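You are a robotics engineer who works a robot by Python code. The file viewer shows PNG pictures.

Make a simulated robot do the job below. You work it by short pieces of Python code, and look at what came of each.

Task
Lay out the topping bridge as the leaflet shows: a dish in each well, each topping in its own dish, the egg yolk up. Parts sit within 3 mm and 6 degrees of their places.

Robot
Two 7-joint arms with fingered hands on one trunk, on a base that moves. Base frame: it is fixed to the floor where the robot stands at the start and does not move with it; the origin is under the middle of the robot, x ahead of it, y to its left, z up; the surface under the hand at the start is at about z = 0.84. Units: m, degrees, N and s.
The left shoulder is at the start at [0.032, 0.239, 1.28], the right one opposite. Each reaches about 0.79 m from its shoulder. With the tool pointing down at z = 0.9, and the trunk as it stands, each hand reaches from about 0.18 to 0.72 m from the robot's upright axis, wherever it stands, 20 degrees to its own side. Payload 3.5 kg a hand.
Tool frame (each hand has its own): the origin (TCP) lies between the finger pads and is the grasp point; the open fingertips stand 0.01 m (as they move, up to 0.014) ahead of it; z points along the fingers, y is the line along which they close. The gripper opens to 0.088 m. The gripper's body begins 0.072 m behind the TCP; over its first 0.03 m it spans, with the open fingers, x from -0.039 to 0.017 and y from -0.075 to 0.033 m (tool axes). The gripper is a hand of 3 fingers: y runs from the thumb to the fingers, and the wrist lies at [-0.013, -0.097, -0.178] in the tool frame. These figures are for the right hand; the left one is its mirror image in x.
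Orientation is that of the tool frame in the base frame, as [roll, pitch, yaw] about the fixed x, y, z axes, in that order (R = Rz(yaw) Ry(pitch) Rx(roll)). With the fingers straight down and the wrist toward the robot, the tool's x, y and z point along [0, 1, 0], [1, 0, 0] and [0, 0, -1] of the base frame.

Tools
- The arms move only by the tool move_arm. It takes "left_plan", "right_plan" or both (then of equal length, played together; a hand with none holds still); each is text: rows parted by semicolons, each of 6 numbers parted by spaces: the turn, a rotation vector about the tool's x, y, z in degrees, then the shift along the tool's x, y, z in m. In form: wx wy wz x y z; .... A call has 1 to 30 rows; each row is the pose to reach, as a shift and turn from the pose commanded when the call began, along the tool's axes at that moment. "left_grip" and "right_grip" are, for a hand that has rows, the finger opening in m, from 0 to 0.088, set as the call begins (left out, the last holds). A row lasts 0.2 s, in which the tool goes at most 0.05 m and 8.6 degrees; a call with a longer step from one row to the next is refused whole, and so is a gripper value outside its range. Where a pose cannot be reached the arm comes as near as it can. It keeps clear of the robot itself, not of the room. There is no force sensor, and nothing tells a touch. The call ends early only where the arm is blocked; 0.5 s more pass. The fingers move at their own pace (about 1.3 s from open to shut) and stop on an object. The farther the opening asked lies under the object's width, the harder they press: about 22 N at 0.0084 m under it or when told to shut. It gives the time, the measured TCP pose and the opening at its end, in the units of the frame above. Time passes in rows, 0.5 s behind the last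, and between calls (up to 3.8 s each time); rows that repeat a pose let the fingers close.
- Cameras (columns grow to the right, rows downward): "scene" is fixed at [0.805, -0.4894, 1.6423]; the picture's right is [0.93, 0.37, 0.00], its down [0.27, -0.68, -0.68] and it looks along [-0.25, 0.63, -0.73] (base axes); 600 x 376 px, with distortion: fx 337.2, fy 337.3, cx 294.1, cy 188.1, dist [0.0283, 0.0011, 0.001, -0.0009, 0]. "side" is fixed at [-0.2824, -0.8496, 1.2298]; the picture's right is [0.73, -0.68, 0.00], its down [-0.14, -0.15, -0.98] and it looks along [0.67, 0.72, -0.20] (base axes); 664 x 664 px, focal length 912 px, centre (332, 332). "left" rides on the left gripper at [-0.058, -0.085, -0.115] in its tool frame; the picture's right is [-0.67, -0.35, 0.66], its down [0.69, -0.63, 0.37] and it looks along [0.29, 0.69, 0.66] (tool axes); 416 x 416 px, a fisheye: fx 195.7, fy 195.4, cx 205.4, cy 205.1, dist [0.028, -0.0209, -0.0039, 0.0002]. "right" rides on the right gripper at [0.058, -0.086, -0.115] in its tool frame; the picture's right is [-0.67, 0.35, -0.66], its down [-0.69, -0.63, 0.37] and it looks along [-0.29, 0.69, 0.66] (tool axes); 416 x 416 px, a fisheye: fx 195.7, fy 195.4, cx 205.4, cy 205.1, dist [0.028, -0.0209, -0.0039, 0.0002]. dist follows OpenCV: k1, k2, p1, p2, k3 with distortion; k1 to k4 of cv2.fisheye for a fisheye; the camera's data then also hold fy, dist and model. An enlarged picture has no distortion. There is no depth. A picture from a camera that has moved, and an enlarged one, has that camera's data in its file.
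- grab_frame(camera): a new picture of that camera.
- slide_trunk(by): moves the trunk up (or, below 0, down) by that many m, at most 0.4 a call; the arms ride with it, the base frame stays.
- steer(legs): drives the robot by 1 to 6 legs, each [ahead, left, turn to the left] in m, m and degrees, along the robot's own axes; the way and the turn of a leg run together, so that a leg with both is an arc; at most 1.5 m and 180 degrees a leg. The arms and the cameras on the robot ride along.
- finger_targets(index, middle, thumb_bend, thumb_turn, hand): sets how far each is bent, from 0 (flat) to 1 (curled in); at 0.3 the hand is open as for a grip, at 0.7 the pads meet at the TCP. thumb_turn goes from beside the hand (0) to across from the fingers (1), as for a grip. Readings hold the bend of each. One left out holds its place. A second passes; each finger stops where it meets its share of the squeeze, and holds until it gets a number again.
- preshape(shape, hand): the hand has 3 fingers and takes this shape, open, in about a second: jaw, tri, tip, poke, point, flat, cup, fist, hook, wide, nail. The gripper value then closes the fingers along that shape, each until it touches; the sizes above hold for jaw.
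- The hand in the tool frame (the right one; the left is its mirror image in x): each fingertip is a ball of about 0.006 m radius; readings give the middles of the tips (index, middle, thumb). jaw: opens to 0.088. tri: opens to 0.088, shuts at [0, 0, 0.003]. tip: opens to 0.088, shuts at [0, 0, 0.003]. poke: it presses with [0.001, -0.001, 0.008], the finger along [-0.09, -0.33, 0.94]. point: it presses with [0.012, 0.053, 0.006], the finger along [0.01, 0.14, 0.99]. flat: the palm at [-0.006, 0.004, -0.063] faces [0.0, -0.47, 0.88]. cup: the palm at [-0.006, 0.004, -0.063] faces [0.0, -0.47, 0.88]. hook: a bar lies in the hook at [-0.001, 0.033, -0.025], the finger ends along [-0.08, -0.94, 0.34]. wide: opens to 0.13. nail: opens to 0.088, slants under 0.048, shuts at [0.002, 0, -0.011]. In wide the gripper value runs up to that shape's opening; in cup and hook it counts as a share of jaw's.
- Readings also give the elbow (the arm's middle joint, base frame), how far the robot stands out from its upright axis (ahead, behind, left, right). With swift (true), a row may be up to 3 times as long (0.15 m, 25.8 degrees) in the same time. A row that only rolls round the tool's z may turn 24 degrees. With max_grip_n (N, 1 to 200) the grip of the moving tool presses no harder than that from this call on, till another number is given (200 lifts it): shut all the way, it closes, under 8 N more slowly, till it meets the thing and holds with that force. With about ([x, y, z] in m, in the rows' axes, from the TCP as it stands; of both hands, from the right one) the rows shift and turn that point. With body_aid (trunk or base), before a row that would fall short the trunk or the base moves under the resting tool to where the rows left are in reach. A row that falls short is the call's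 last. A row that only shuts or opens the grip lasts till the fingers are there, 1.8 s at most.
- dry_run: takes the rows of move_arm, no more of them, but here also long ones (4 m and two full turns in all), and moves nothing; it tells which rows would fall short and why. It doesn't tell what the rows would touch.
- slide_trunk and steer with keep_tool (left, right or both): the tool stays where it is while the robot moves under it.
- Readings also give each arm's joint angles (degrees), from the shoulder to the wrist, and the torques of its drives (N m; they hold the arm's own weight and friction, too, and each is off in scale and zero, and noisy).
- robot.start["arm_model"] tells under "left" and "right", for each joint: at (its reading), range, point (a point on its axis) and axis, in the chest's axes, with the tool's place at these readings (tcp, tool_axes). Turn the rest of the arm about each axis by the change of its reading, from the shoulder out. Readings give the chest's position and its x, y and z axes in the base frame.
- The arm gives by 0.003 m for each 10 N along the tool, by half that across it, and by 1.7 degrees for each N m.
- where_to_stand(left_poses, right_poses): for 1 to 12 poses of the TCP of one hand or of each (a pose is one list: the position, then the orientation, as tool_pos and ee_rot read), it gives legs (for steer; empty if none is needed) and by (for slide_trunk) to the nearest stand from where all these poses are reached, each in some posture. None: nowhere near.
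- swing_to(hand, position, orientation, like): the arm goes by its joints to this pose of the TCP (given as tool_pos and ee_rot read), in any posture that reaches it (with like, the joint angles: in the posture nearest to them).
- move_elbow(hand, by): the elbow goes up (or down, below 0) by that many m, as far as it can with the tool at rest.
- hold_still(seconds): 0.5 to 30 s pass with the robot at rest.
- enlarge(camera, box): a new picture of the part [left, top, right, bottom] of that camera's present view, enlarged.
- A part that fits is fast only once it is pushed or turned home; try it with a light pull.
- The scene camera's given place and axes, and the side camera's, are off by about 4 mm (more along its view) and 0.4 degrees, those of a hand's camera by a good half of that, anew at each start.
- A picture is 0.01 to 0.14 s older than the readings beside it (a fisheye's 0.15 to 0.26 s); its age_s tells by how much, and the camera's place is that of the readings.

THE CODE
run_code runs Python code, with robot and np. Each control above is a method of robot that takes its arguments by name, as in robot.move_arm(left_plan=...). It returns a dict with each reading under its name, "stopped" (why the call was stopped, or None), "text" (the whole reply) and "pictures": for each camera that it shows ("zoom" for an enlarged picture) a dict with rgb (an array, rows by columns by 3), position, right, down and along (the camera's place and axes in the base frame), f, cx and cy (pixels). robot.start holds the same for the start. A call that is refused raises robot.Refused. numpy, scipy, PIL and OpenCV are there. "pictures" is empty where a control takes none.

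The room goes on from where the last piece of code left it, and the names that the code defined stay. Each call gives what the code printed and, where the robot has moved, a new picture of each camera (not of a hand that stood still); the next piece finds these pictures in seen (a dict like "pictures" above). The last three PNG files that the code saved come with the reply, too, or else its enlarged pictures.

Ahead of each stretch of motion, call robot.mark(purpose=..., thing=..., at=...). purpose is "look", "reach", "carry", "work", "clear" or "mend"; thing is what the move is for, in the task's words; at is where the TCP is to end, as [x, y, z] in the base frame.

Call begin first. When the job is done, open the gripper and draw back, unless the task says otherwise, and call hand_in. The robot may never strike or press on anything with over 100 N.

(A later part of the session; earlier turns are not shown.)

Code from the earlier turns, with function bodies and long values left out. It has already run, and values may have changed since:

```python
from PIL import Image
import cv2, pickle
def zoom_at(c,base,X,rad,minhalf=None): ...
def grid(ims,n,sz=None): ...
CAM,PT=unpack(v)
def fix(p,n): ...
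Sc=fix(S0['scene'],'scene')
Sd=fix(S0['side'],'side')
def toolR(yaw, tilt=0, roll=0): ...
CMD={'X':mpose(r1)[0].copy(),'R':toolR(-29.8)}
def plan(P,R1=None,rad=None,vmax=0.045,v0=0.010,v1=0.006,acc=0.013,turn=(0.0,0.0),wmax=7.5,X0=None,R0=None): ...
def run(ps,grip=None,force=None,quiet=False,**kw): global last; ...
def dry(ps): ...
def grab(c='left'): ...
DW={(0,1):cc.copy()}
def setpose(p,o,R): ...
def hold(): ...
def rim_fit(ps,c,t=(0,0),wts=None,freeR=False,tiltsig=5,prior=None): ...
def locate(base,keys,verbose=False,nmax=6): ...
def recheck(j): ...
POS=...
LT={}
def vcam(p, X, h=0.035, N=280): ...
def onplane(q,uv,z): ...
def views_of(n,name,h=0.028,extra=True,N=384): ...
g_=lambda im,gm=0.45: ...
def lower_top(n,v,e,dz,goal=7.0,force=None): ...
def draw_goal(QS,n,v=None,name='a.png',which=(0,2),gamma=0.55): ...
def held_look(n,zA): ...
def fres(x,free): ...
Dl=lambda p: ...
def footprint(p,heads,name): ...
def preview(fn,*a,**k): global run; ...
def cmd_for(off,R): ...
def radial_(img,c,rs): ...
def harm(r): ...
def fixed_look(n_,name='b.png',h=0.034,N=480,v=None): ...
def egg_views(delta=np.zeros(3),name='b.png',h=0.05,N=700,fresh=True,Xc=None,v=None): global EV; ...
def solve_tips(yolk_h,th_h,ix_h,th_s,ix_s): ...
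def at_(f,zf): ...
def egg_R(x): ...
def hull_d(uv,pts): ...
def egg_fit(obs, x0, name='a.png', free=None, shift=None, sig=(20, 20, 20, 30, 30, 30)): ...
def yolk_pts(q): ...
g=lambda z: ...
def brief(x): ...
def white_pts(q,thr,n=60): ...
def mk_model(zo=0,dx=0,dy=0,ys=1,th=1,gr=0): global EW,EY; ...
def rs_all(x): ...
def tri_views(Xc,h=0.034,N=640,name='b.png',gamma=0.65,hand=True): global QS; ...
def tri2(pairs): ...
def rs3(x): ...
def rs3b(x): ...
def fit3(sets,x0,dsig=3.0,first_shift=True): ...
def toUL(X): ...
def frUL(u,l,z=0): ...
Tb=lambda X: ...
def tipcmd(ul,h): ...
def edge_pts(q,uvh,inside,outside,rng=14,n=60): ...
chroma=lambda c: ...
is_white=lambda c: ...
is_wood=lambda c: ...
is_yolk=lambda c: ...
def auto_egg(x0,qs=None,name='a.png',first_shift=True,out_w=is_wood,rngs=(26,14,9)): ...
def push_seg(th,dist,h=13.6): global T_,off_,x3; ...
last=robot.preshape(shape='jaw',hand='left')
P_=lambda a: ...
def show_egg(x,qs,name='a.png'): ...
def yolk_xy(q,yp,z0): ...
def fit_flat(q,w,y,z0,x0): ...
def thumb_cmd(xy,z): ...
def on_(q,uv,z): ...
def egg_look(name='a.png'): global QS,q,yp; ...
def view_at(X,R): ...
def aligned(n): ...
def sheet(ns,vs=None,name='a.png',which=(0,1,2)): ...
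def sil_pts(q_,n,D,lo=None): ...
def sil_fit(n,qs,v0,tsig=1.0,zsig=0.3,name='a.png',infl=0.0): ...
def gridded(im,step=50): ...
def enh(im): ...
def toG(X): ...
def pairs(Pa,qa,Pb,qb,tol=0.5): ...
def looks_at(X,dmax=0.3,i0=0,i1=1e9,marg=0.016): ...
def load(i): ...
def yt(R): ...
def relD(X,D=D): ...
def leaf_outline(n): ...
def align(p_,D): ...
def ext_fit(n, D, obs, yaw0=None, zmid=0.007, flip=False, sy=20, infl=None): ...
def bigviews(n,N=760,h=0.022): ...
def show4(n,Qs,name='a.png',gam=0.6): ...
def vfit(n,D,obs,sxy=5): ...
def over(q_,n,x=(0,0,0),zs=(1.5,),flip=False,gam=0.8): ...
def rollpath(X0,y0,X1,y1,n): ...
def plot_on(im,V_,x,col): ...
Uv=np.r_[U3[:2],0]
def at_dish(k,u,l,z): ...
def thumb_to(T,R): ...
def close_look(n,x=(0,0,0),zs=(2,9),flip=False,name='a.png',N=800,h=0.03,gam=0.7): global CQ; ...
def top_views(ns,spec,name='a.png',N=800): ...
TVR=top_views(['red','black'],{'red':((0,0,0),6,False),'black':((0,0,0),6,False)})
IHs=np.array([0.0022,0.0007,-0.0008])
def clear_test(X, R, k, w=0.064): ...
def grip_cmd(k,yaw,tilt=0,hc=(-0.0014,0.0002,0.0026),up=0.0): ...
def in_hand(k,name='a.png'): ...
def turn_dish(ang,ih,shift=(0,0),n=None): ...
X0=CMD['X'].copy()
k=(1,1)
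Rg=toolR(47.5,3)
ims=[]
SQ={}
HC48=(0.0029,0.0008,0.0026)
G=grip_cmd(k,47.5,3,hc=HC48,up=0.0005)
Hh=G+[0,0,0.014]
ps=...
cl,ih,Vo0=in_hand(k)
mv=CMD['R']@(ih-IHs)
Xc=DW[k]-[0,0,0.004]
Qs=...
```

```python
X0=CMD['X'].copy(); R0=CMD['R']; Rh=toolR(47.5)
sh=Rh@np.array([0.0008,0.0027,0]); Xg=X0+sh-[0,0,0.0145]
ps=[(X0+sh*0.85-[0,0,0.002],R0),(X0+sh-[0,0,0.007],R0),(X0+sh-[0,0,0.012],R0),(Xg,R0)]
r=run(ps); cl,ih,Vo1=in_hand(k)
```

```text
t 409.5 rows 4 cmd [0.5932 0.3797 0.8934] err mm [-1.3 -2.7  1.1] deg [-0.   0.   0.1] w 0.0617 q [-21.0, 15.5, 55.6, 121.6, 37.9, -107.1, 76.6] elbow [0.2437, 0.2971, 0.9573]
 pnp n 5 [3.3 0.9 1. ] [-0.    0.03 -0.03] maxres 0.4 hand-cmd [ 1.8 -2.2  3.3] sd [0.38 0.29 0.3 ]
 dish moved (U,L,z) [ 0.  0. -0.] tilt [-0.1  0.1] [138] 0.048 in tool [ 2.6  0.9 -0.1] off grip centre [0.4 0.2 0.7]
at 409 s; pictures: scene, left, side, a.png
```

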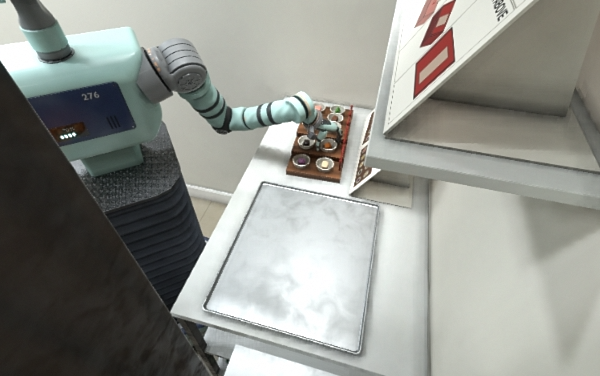

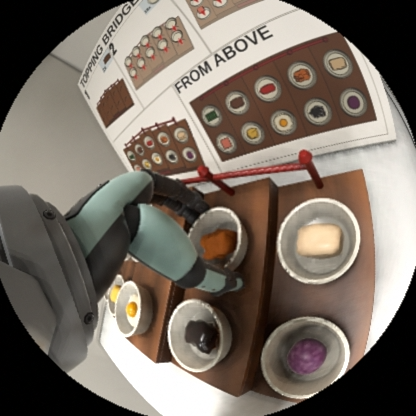

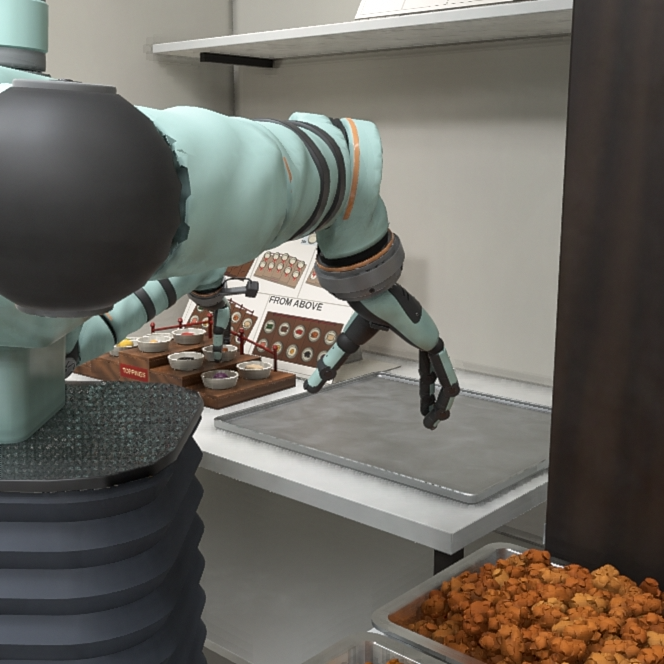

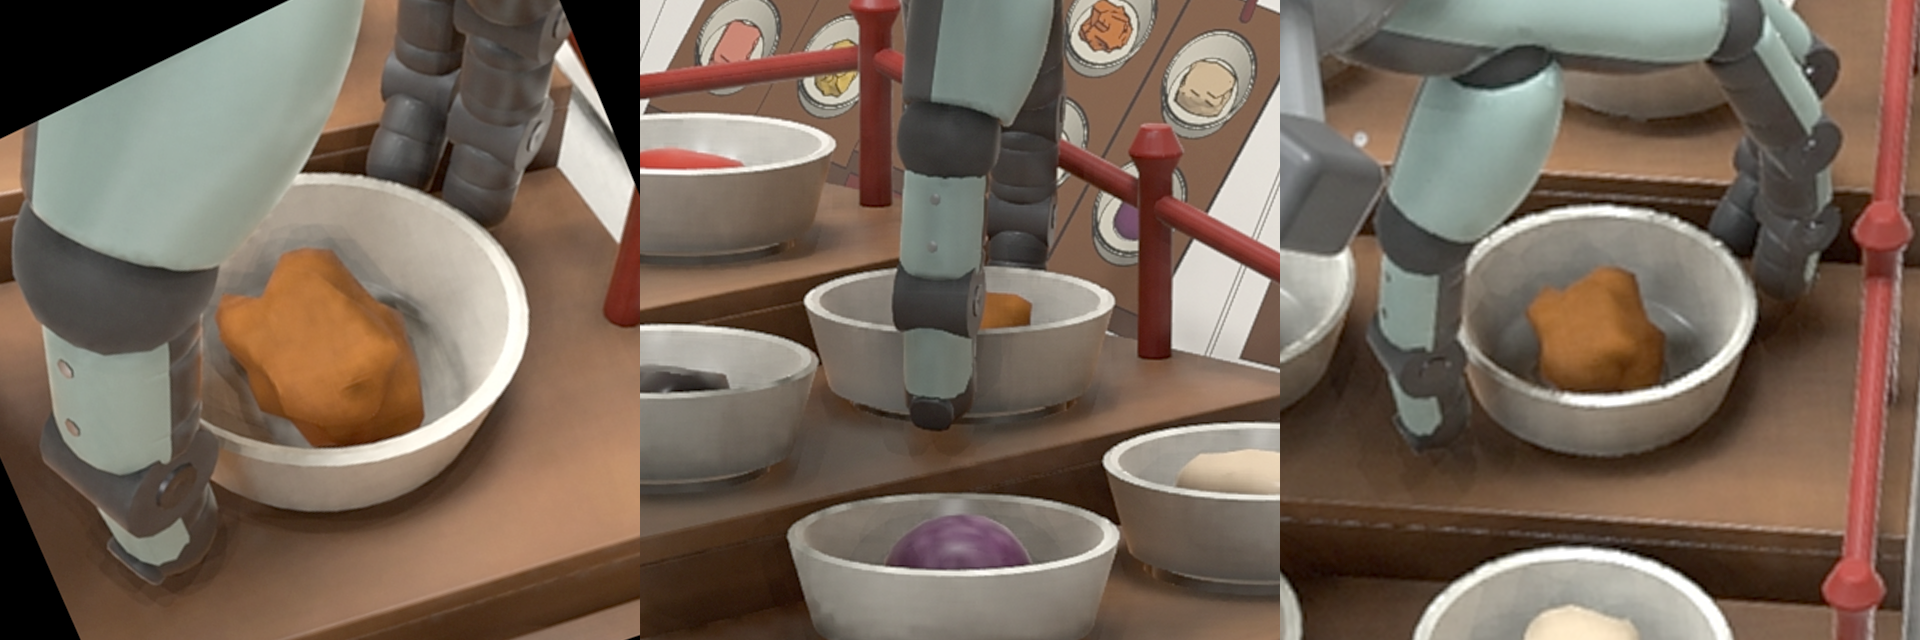

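```python
r=run(hold()*2,grip=0.046,force=3); print(r['left_fingertips'])
cl,ih,Vo2=in_hand(k)
```

```text
t 410.7 rows 2 cmd [0.5932 0.3797 0.8934] err mm [-1.3 -2.7  1.1] deg [-0.   0.   0.1] w 0.0504 q [-21.0, 15.5, 55.6, 121.6, 38.0, -107.1, 76.6] elbow [0.2437, 0.2971, 0.9573]
[[-0.0049, 0.0297, 0.0027], [0.0091, 0.0317, 0.0027], [-0.0006, -0.032, 0.0031]]
 pnp n 4 [2.9 0.2 0. ] [-0.03 -0.   -0.01] maxres 0.4 hand-cmd [ 1.4 -2.8  2.4] sd [0.39 0.33 0.29]
 dish moved (U,L,z) [-0.5 -1.   0.9] tilt [-0.3 -0.7] [133] 0.058 in tool [ 2.3  0.7 -1.9] off grip centre [ 0.1 -0.  -1.1]
at 411 s; pictures: scene, left, side, a.png
```

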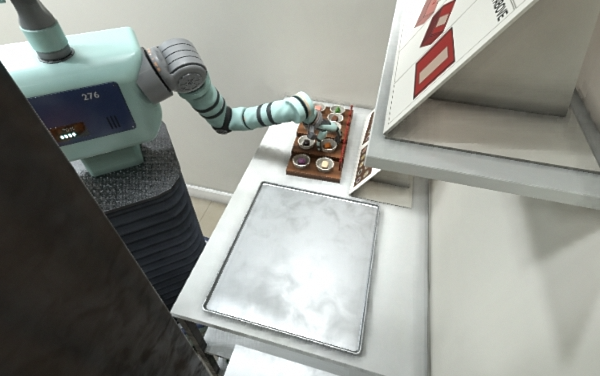

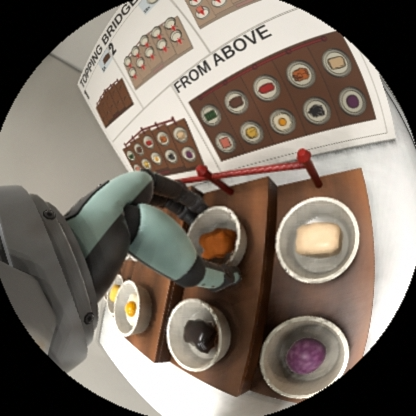

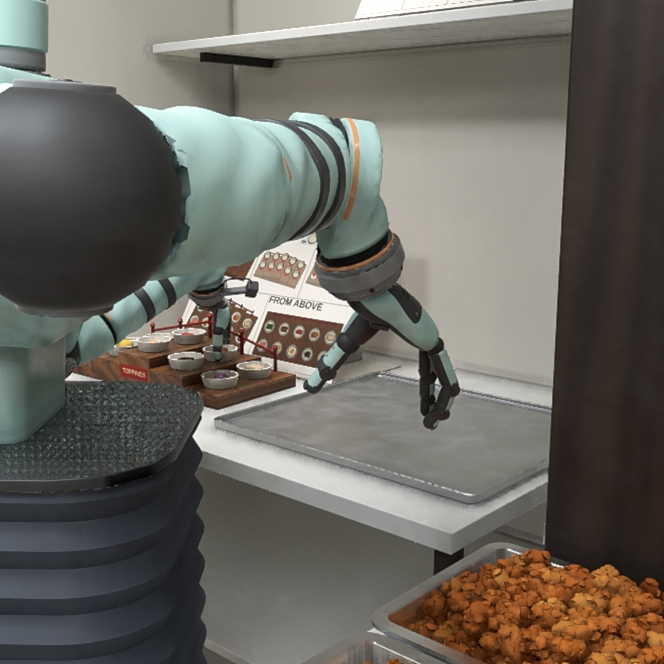

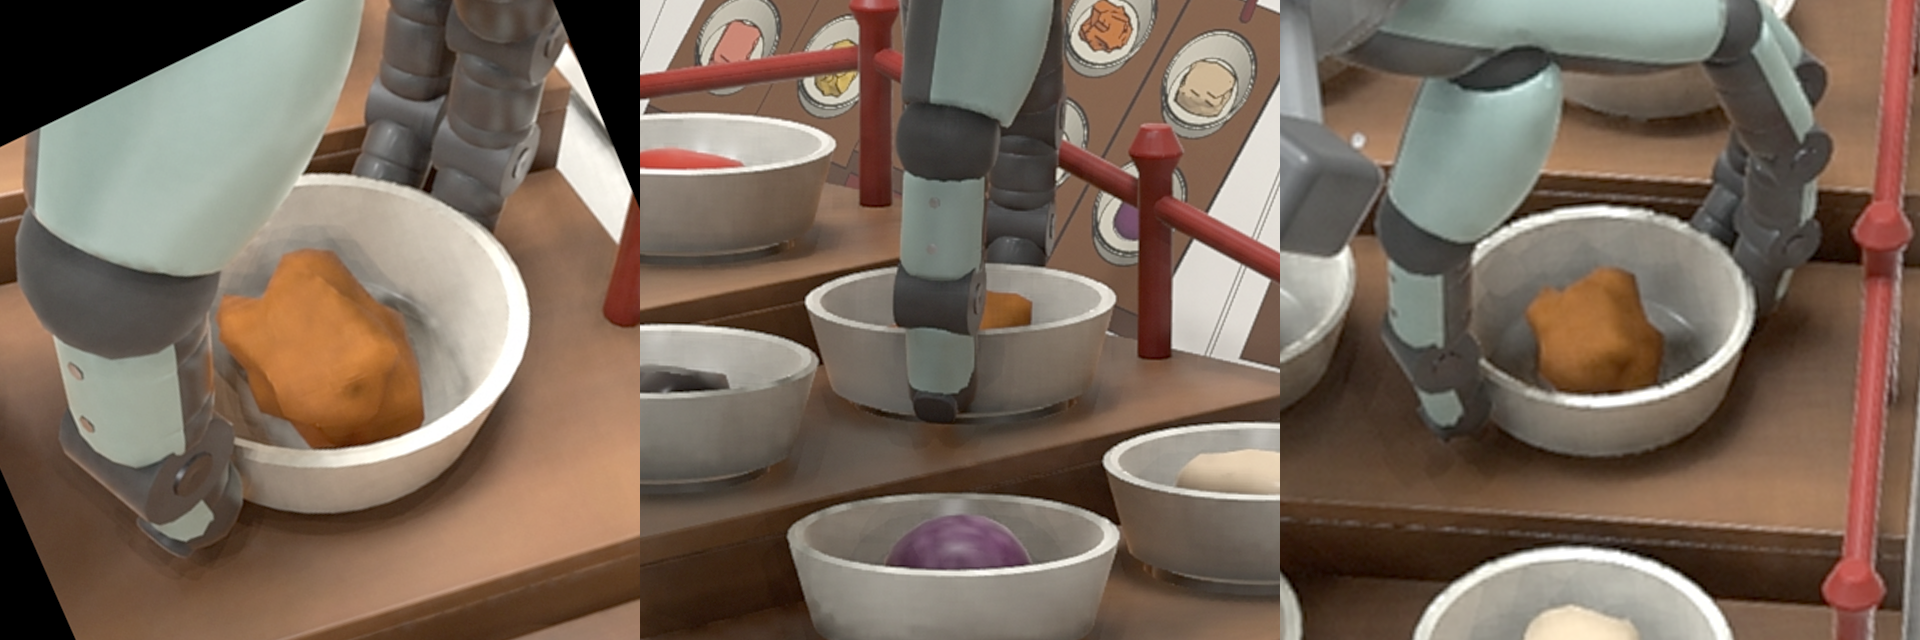

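```python
r=turn_dish(-13.5,np.array([0.0013,0,-0.001]),(1.4,0.6))
cl,ih,Vo3=in_hand(k)
```

```text
t 411.9 rows 4 cmd [0.5943 0.3802 0.8934] err mm [ 0.1 -2.8  1. ] deg [-0.06  0.08  0.1 ] w 0.05 q [-27.8, 17.8, 55.1, 120.9, 44.9, -95.5, 63.6] elbow [0.2266, 0.3265, 0.9786]
 pnp n 6 [ 3.  -2.7 -0.2] [0.21 0.5  0.07] maxres 0.4 hand-cmd [ 2.  -3.5  1.7] sd [0.49 0.28 0.28]
 dish moved (U,L,z) [ 0.5 -0.6  0.8] tilt [-0.  0.] [130] 0.044 in tool [ 3.3 -0.1 -2.5] off grip centre [ 1.1 -0.8 -1.7]
at 412 s; pictures: scene, left, side, a.png
```

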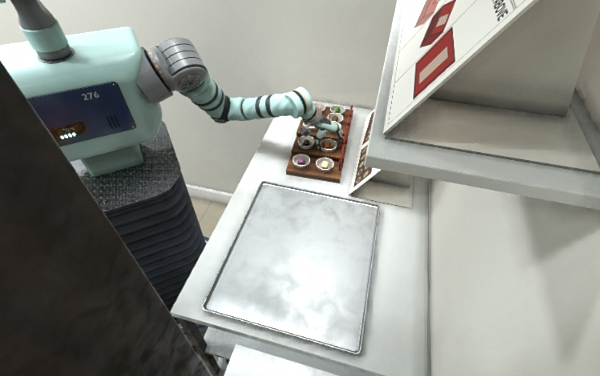

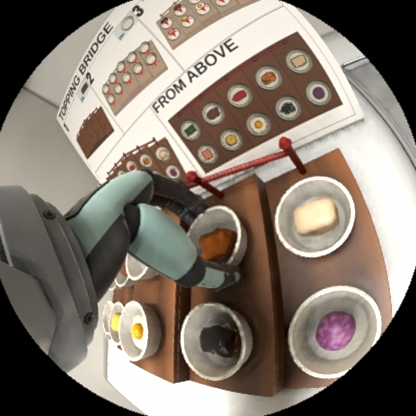

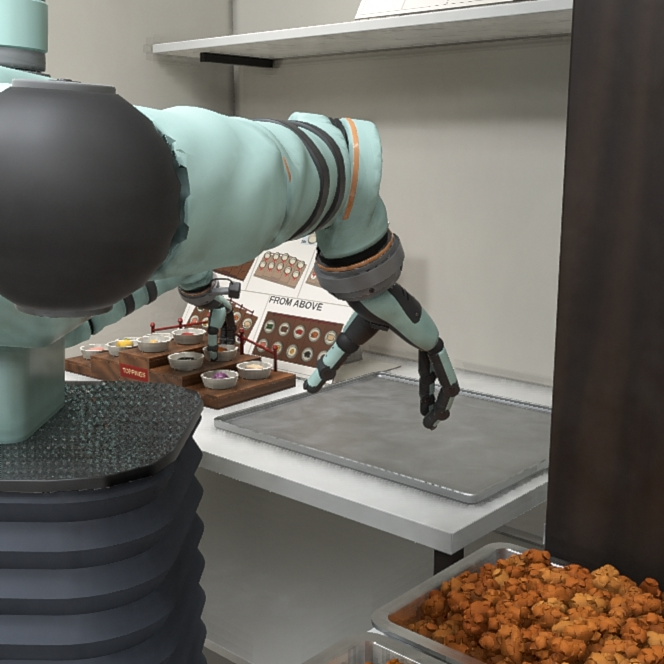

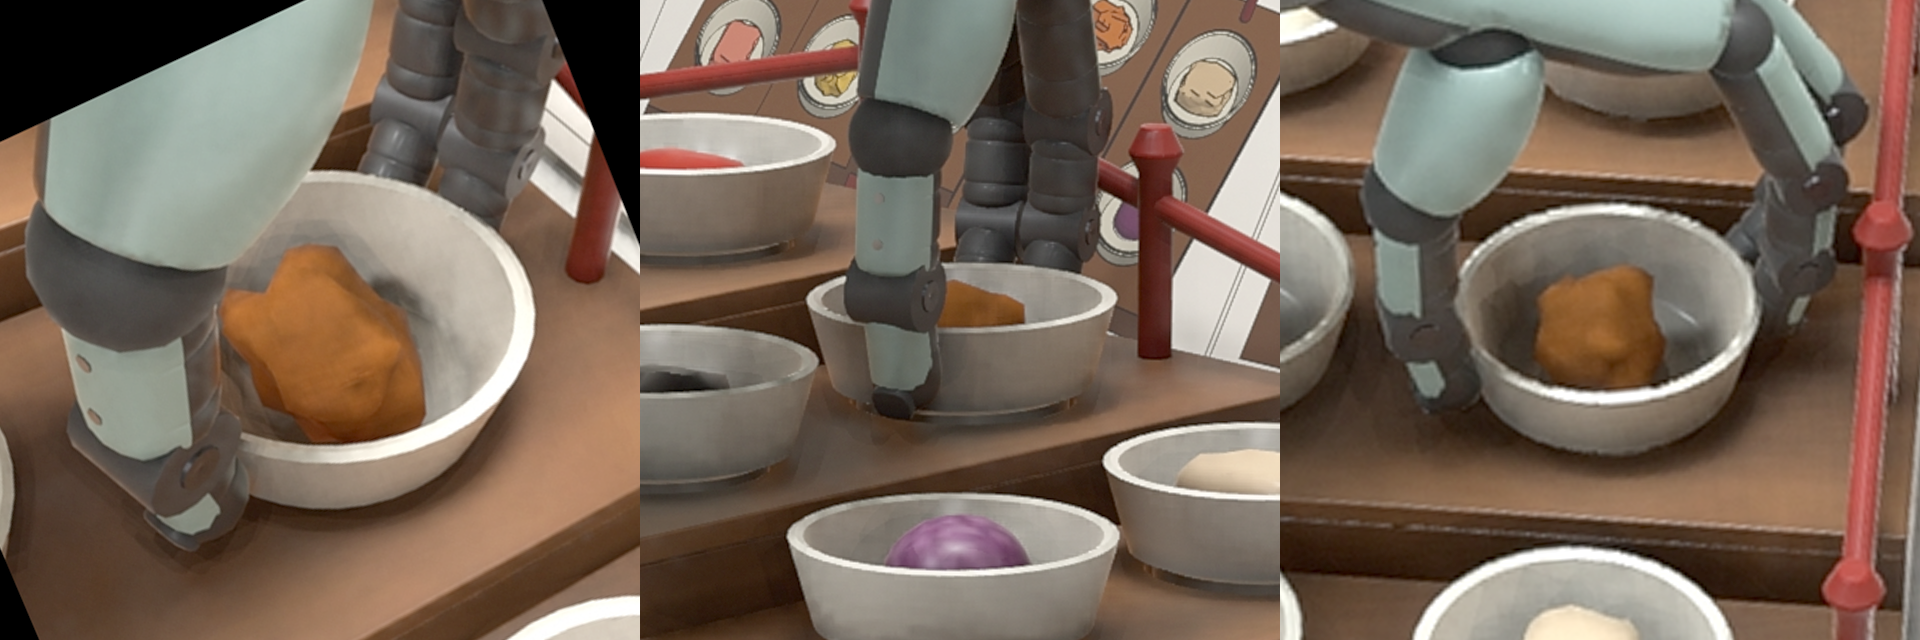

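```python
Vs={c:fix(zoom_at(c,seen[c],DW[k]-[0,0,0.006],0.036),c) for c in ('side','scene')}
cw,tw,inf=rim_fit([Vs['side'],Vs['scene']],DW[k]+0.0005*Uv); print(relD(cw,DW[k]),((cw-PT[('w',k)])*1e3).round(1),tw,inf['n'],inf['med'])
DWs=DW[k].copy(); DW[k]=cw; D=cw; Xc=D-[0,0,0.007]
P_=grab(); o_,R_=locate(P_,[('p',j) for j in DW if j!=k],nmax=7)
O3=[vcam(align(setpose(zoom_at('left',P_,Xc,0.036),o_,R_),D),Xc,0.022,800),vcam(Vs['scene'],Xc,0.022,800),vcam(Vs['side'],Xc,0.022,800)]
x=(-0.8,-1.0,0)
Image.fromarray(grid([gridded(over(q_,'orange',x,(2,10),gam=0.55)) for q_ in O3]+[gridded(cv2.resize(g_(LT['orange'],0.6),(800,800),interpolation=cv2.INTER_CUBIC))],2)).save('a.png')
```

```text
[1.  0.7 0. ] [-0.   0.  19.7] [-0.0256 -0.4819] [134, 193] 0.111
 pnp n 6 [ 3.  -2.7 -0.2] [0.19 0.53 0.07] maxres 0.5 hand-cmd [ 2.  -3.5  1.7] sd [0.48 0.28 0.28]
  align [-0.3  0.5  0.3] [133] 0.048
at 412 s; pictures: a.png
```

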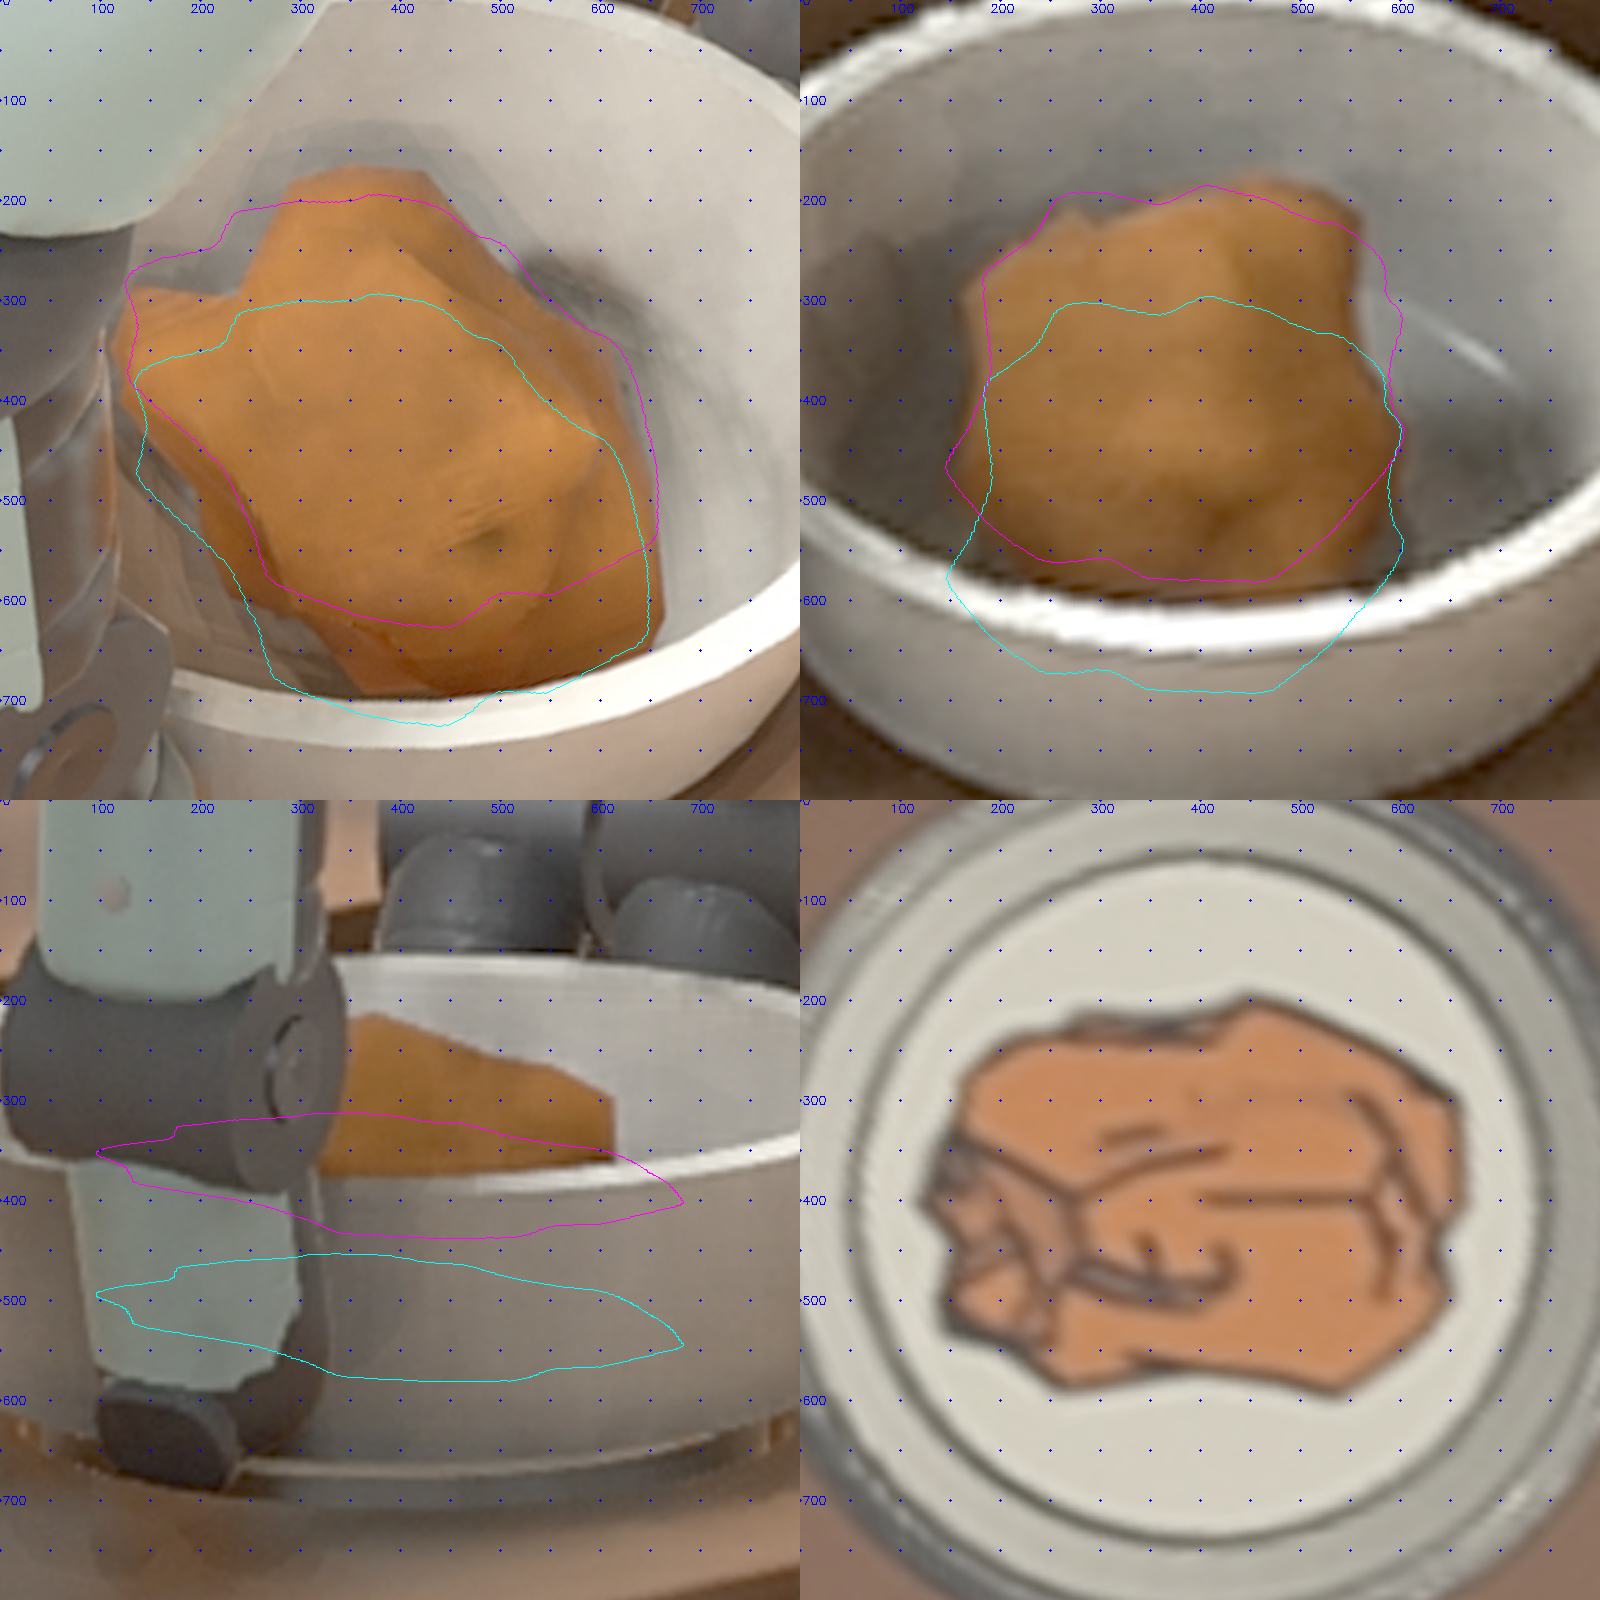

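```python
ob=[(O3[1],(160,295),(270,592)),(O3[1],(163,460),(540,597)),(O3[1],(607,455),(452,197)),(O3[1],(272,212),(140,520)),(O3[1],(563,218),(215,232)),
    (O3[0],(135,287),(140,520)),(O3[0],(112,345),(270,592)),(O3[0],(665,610),(660,300)),(O3[0],(428,173),(215,232))]
vfit('orange',D,ob)
ext_fit('orange',D,[(O3[0],(112,345),-1),(O3[0],(665,610),1),(O3[1],(160,295),-1),(O3[1],(607,455),1)],infl=0.6,sy=8)
Hp=dict(H=(135,287),G=(112,345),G2=(122,400),r1=(665,610),E=(428,173),c=(290,180),D=(335,165),A=(600,440),I=(240,598),I2=(200,505))
Sp=dict(h=(272,212),g=(160,295),k=(163,460),e=(607,455),d=(563,218),d2=(525,185),c=(465,177))
pairs(Hp,O3[0],Sp,O3[1],0.5); pairs(Hp,O3[0],dict(s4=(614,300),s3=(550,265),s1=(372,212)),O3[2],0.5)
```

```text
orange xy [-0.73 -1.34] |d| 1.53 dyaw 4.7 res [ 0.6 -0.3 -0.  -1.1  0.4 -0.5  0.9 -0.1  0. ] sd [0.22 0.57 1.17]
orange xy [-0.87 -1.22] |d| 1.5 dyaw 6.7 line 0.62 res [-0.02 -0.01  0.03  0.02] sd [0.15 0.42 1.18 0.13]
H h [-8.6 15.1  8.7] 0.09
G2 g [-13.8   6.2   9.8] 0.41
E d [ 8.  10.4 13.4] 0.03
c d2 [ 4.9 21.3  6.3] 0.34
c c [ 2.1 15.9 11.4] 0.06
D d2 [ 5.4 16.4 10.6] 0.08
A s4 [  3.5 -13.5  15.5] 0.43
at 412 s; pictures: none, as the robot has not moved
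```

```python
Xc=DWs-[0,0,0.004]
Qs=[vcam(fix(zoom_at('side',Sd,Xc,0.065),'side'),Xc,0.06,640),vcam(fix(zoom_at('scene',Sc,Xc,0.07),'scene'),Xc,0.06,640)]
iP=tri2([(Qs[0],(463,115)),(Qs[1],(542,187))]); iD=tri2([(Qs[0],(452,229)),(Qs[1],(529,273))])
g0=CMD['X']+[-0.0005,-0.0003,-0.001]
print(relD(iP,D),relD(iD,D)); d1=iP-(g0+CMD['R']@np.array([-14.8,36.3,-31])*1e-3); d2=iD-(g0+CMD['R']@np.array([-13.7,34.2,-8])*1e-3); print((d1*1e3).round(1),(d2*1e3).round(1))
dd=(d1+d2)/2
for y,tl,w_,dy in ((34,3,0.05,0),(34,3,0.061,0),(29.3,3,0.05,0),(29.3,3,0.058,0),(29.3,3,0.060,-0.001),(29.3,4.5,0.060,-0.0008)):
    R_=toolR(y,tl); X_=CMD['X']+dd+R_@[0,dy,0]; a=[clear_test(X_+[0,0,z],R_,k,w_) for z in np.arange(0,0.05,0.003)]
    print(y,tl,w_,a[0],{k_:min(x_[k_] for x_ in a) for k_ in a[0]})
```

```text
[39.7  2.3 29. ] [37.8  3.5  7.1]
[2.7 1.6 0.6] [2.  2.1 1.8]
34 3 0.05 {'rail': 5.3, 'post': 4.8, 'dishes': 11.9, 'steps': 5.0} {'rail': 5.3, 'post': 4.8, 'dishes': 11.9, 'steps': 5.0}
34 3 0.061 {'rail': 2.1, 'post': 3.1, 'dishes': 9.3, 'steps': 4.7} {'rail': 2.0, 'post': 2.9, 'dishes': 9.3, 'steps': 4.7}
29.3 3 0.05 {'rail': 3.7, 'post': 3.4, 'dishes': 10.2, 'steps': 5.0} {'rail': 3.7, 'post': 3.4, 'dishes': 10.2, 'steps': 5.0}
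29.3 3 0.058 {'rail': 1.1, 'post': 1.8, 'dishes': 8.1, 'steps': 4.8} {'rail': 1.1, 'post': 1.6, 'dishes': 8.1, 'steps': 4.8}
29.3 3 0.06 {'rail': 1.4, 'post': 2.2, 'dishes': 6.8, 'steps': 4.7} {'rail': 1.4, 'post': 1.8, 'dishes': 6.8, 'steps': 4.7}
29.3 4.5 0.06 {'rail': 1.6, 'post': 2.6, 'dishes': 6.6, 'steps': 3.8} {'rail': 1.6, 'post': 1.9, 'dishes': 6.6, 'steps': 3.8}
at 412 s; pictures: 2237_zoom.png, 2238_zoom.png
```

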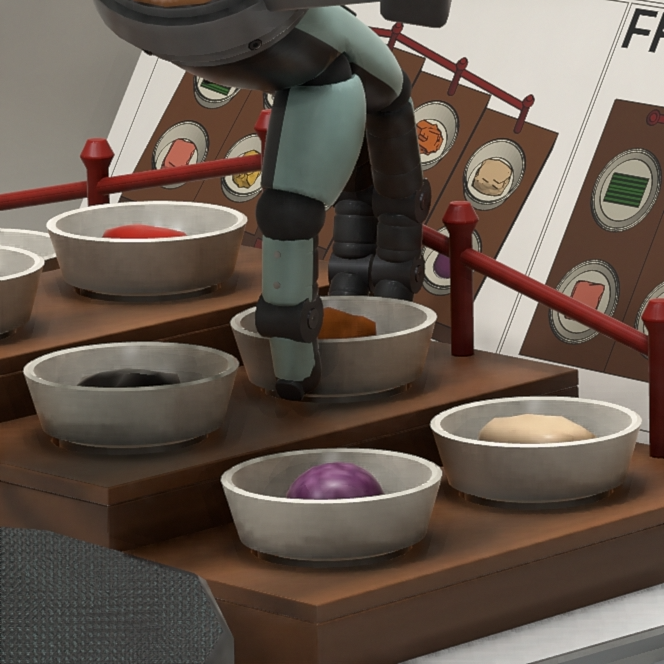

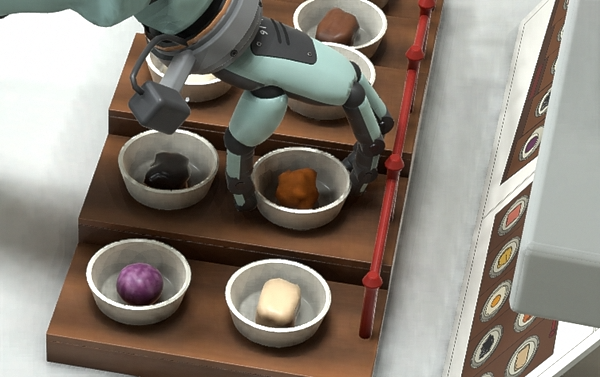

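```python
r=turn_dish(-4.7,np.array([0.0013,0,-0.001]),(0,0))
X1=CMD['X']+CMD['R']@np.array([0,-0.0008,0])
r=run([(CMD['X'],CMD['R']),(X1,CMD['R'])],grip=0.060); print(r['left_fingertips'])
DW[k]=np.r_[D[:2],0.8968]
cl,ih,Vo4=in_hand(k)
```

```text
t 412.6 rows 2 cmd [0.5942 0.3802 0.8934] err mm [ 0.5 -3.   1. ] deg [0.08 0.27 0.2 ] w 0.05 q [-29.8, 18.5, 54.9, 120.4, 47.3, -91.8, 58.7] elbow [0.2209, 0.3353, 0.9868]
t 414.1 rows 2 cmd [0.5935 0.3798 0.8934] err mm [-2.4 -2.9  2.6] deg [-0.01  0.22  0.3 ] w 0.0595 q [-29.9, 18.4, 55.0, 120.8, 47.4, -92.0, 58.9] elbow [0.2195, 0.3351, 0.9873]
[[-0.005, 0.035, 0.0034], [0.0098, 0.0365, 0.0037], [0.0001, -0.0362, 0.0028]]
 pnp n 6 [2.6 0.6 0.1] [-0.04  0.05 -0.03] maxres 0.7 hand-cmd [ 2.5 -2.   2.9] sd [0.36 0.25 0.28]
 dish moved (U,L,z) [ 0.4 -0.2  0. ] tilt [-0.1  0.1] [136] 0.048 in tool [ 2.9  0.5 -0.6] off grip centre [ 0.7 -0.2  0.2]
at 414 s; pictures: scene, left, side, a.png
```

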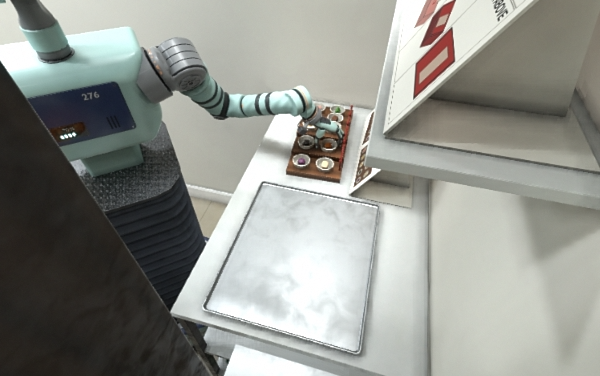

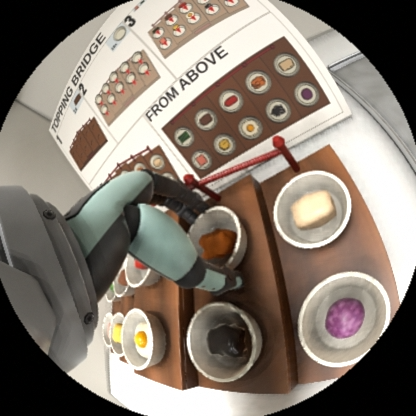

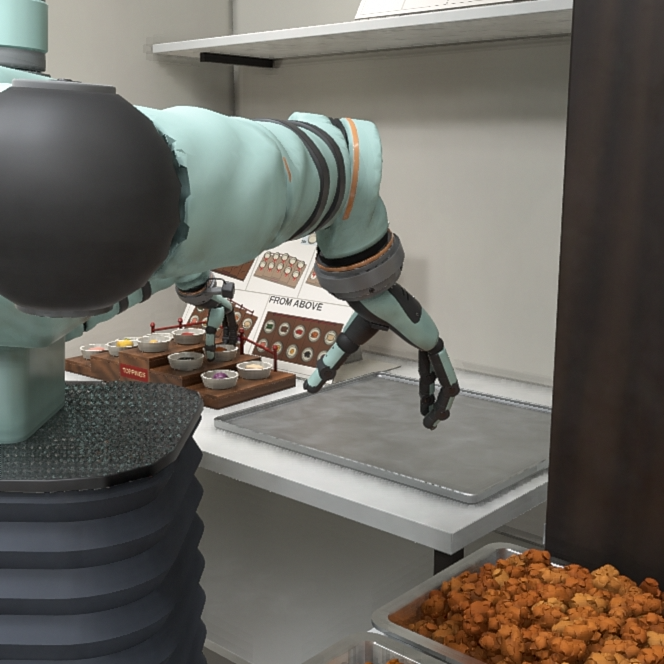

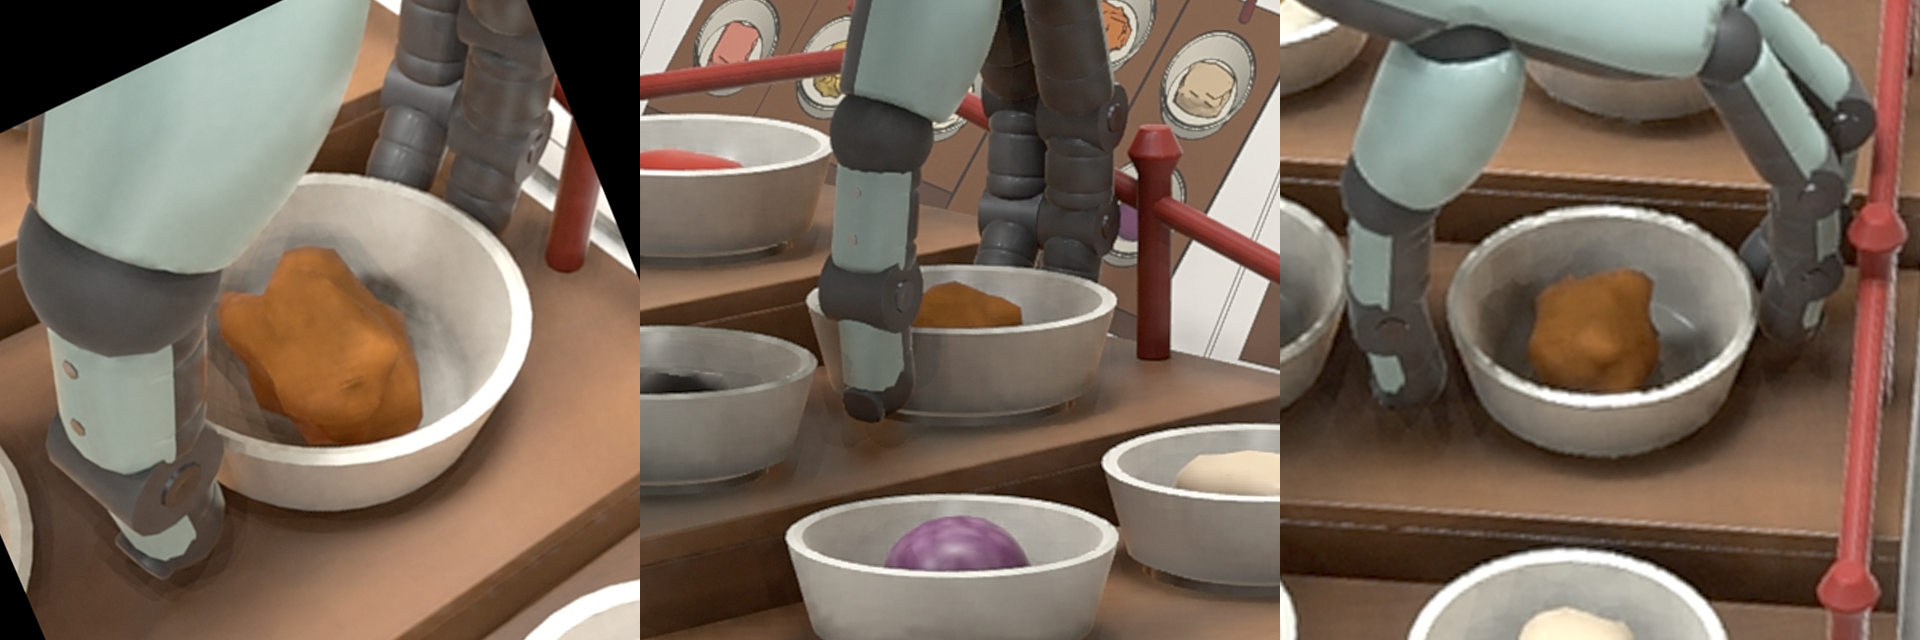

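```python
k=(2,1); X0=CMD['X'].copy(); Rg=toolR(48,3)
G=DW[k]+np.array([-0.0008,-0.0008,-0.0034]); Hh=G+[0,0,0.0145]
ps=plan([np.r_[X0[:2],0.948],np.r_[G[:2],0.948],Hh],Rg,rad=[0.016,0.010],turn=(0.018,0.015),vmax=0.03,v0=0.004,v1=0.003,acc=0.008)
for X,R_ in ps: print(X.round(4),yt(R_),clear_test(X+dd*0.7,R_,None,0.060))
t=dry(ps); print(t); assert t.startswith('every')
robot.mark(purpose='mend',thing="the red topping's dish, to turn it square",at=G.tolist())
r=run(ps); recheck((1,1))
cl,ih,Vr0=in_hand(k)
```

```text
[0.5935 0.3798 0.9003] (29.0, 3.0) {'rail': 3.2, 'post': 2.5, 'dishes': 0.6, 'steps': 11.3}
[0.5935 0.3798 0.9137] (30.0, 3.0) {'rail': 6.8, 'post': 3.4, 'dishes': 7.2, 'steps': 18.2}
[0.5935 0.3798 0.9337] (32.0, 3.0) {'rail': 17.5, 'post': 10.7, 'dishes': 25.9, 'steps': 33.6}
[0.5912 0.3975 0.948 ] (37.0, 3.0) {'rail': 25.6, 'post': 29.1, 'dishes': 28.4, 'steps': 44.0}
[0.588  0.4233 0.948 ] (42.0, 3.0) {'rail': 20.5, 'post': 16.1, 'dishes': 24.3, 'steps': 42.9}
[0.5853 0.4442 0.948 ] (46.0, 3.0) {'rail': 17.9, 'post': 8.9, 'dishes': 24.3, 'steps': 41.0}
[0.5837 0.4571 0.9419] (48.0, 3.0) {'rail': 16.1, 'post': 13.7, 'dishes': 16.3, 'steps': 34.8}
[0.5836 0.4576 0.9313] (48.0, 3.0) {'rail': 10.6, 'post': 11.5, 'dishes': 6.6, 'steps': 24.3}
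[0.5836 0.4576 0.926 ] (48.0, 3.0) {'rail': 9.4, 'post': 11.0, 'dishes': 2.5, 'steps': 18.9}
every row is in reach
t 416.3 rows 9 cmd [0.5836 0.4576 0.926 ] err mm [-1.  -1.9  1.9] deg [ 0.2   0.22 -0.1 ] w 0.0597 q [-29.2, 22.8, 64.1, 115.5, 49.1, -102.7, 71.8] elbow [0.2357, 0.3509, 0.9949]
placed (1, 1) [ 0.3 -0.  19.7] [0.2 0. ] [240] 0.102
 pnp n 5 [2.9 0.2 1.4] [-0.04 -0.12  0.07] maxres 0.7 hand-cmd [ 2.1 -2.2  3.3] sd [0.44 0.34 0.38]
 dish moved (U,L,z) [ 0.1  0.2 -0.5] tilt [ 0.1 -0.2] [153] 0.047 in tool [ 3.   0.7 15. ] off grip centre [ 0.8  0.  15.8]
at 416 s; pictures: scene, left, side, a.png
```

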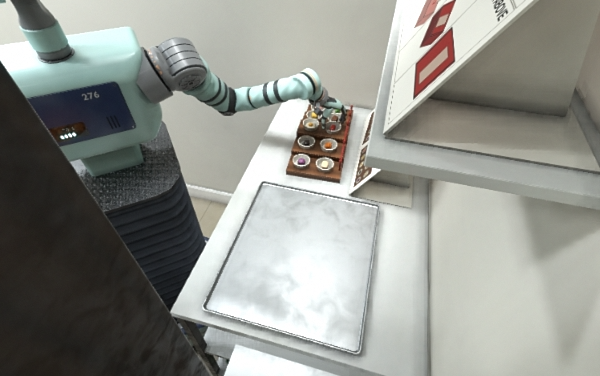

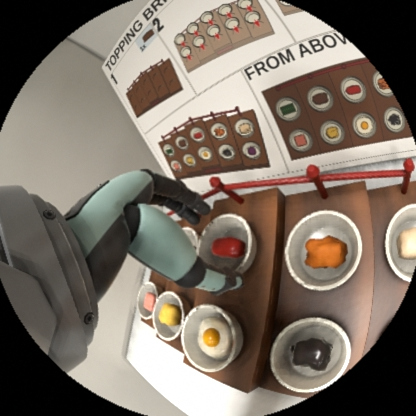

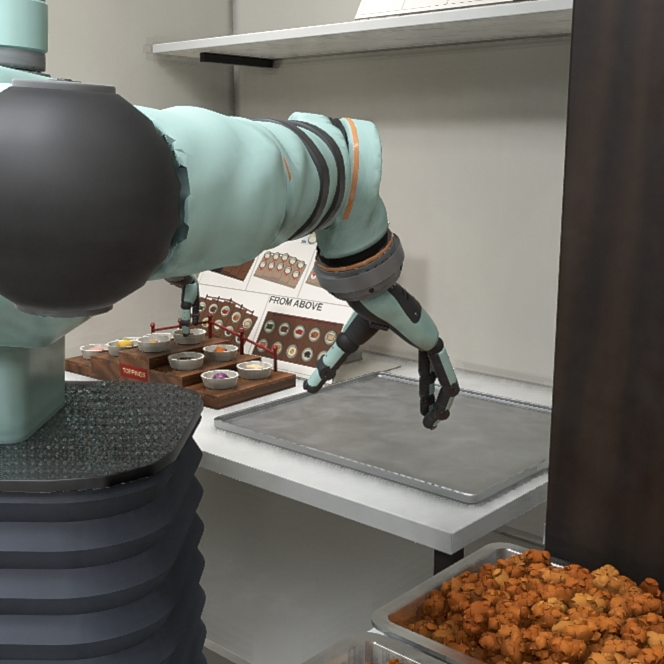

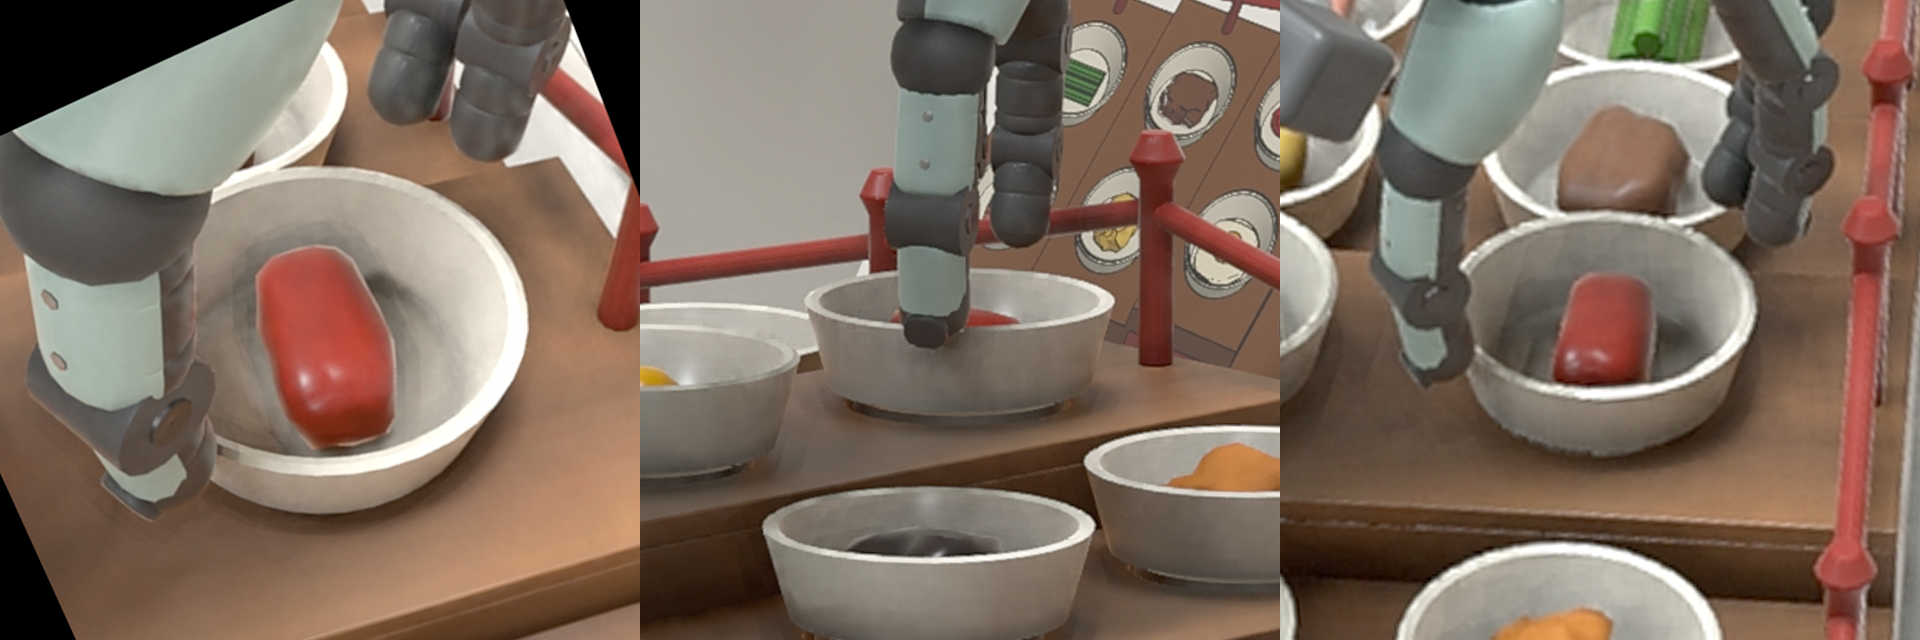

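```python
TVO=top_views(['orange','black'],{'orange':((-0.9,-1.1,0),7,False),'black':((0,0,0),6,False)})
D=DW[k]; Xc=D-[0,0,0.007]
R3=[vcam(align(Vr0,D),Xc,0.022,800),vcam(TVR['red'],Xc,0.022,800),SQ['red']]
Image.fromarray(grid([gridded(g_(q_['rgb'],0.6)) for q_ in R3]+[gridded(cv2.resize(g_(LT['red'],0.6),(800,800),interpolation=cv2.INTER_CUBIC))],2)).save('b.png')
```

```text
pnp n 6 [2.9 0.2 1.3] [-0.04 -0.11  0.09] maxres 0.8 hand-cmd [ 2.1 -2.2  3.3] sd [0.41 0.32 0.32]
  align [0.  0.1 0. ] [240] 0.024
orange az -131.0 el 73.0
  align [-0.  0.  0.] [240] 0.058
black az -24.0 el 70.0
  align [-0.   0.2  0.1] [153] 0.046
at 416 s; pictures: a.png, b.png
```

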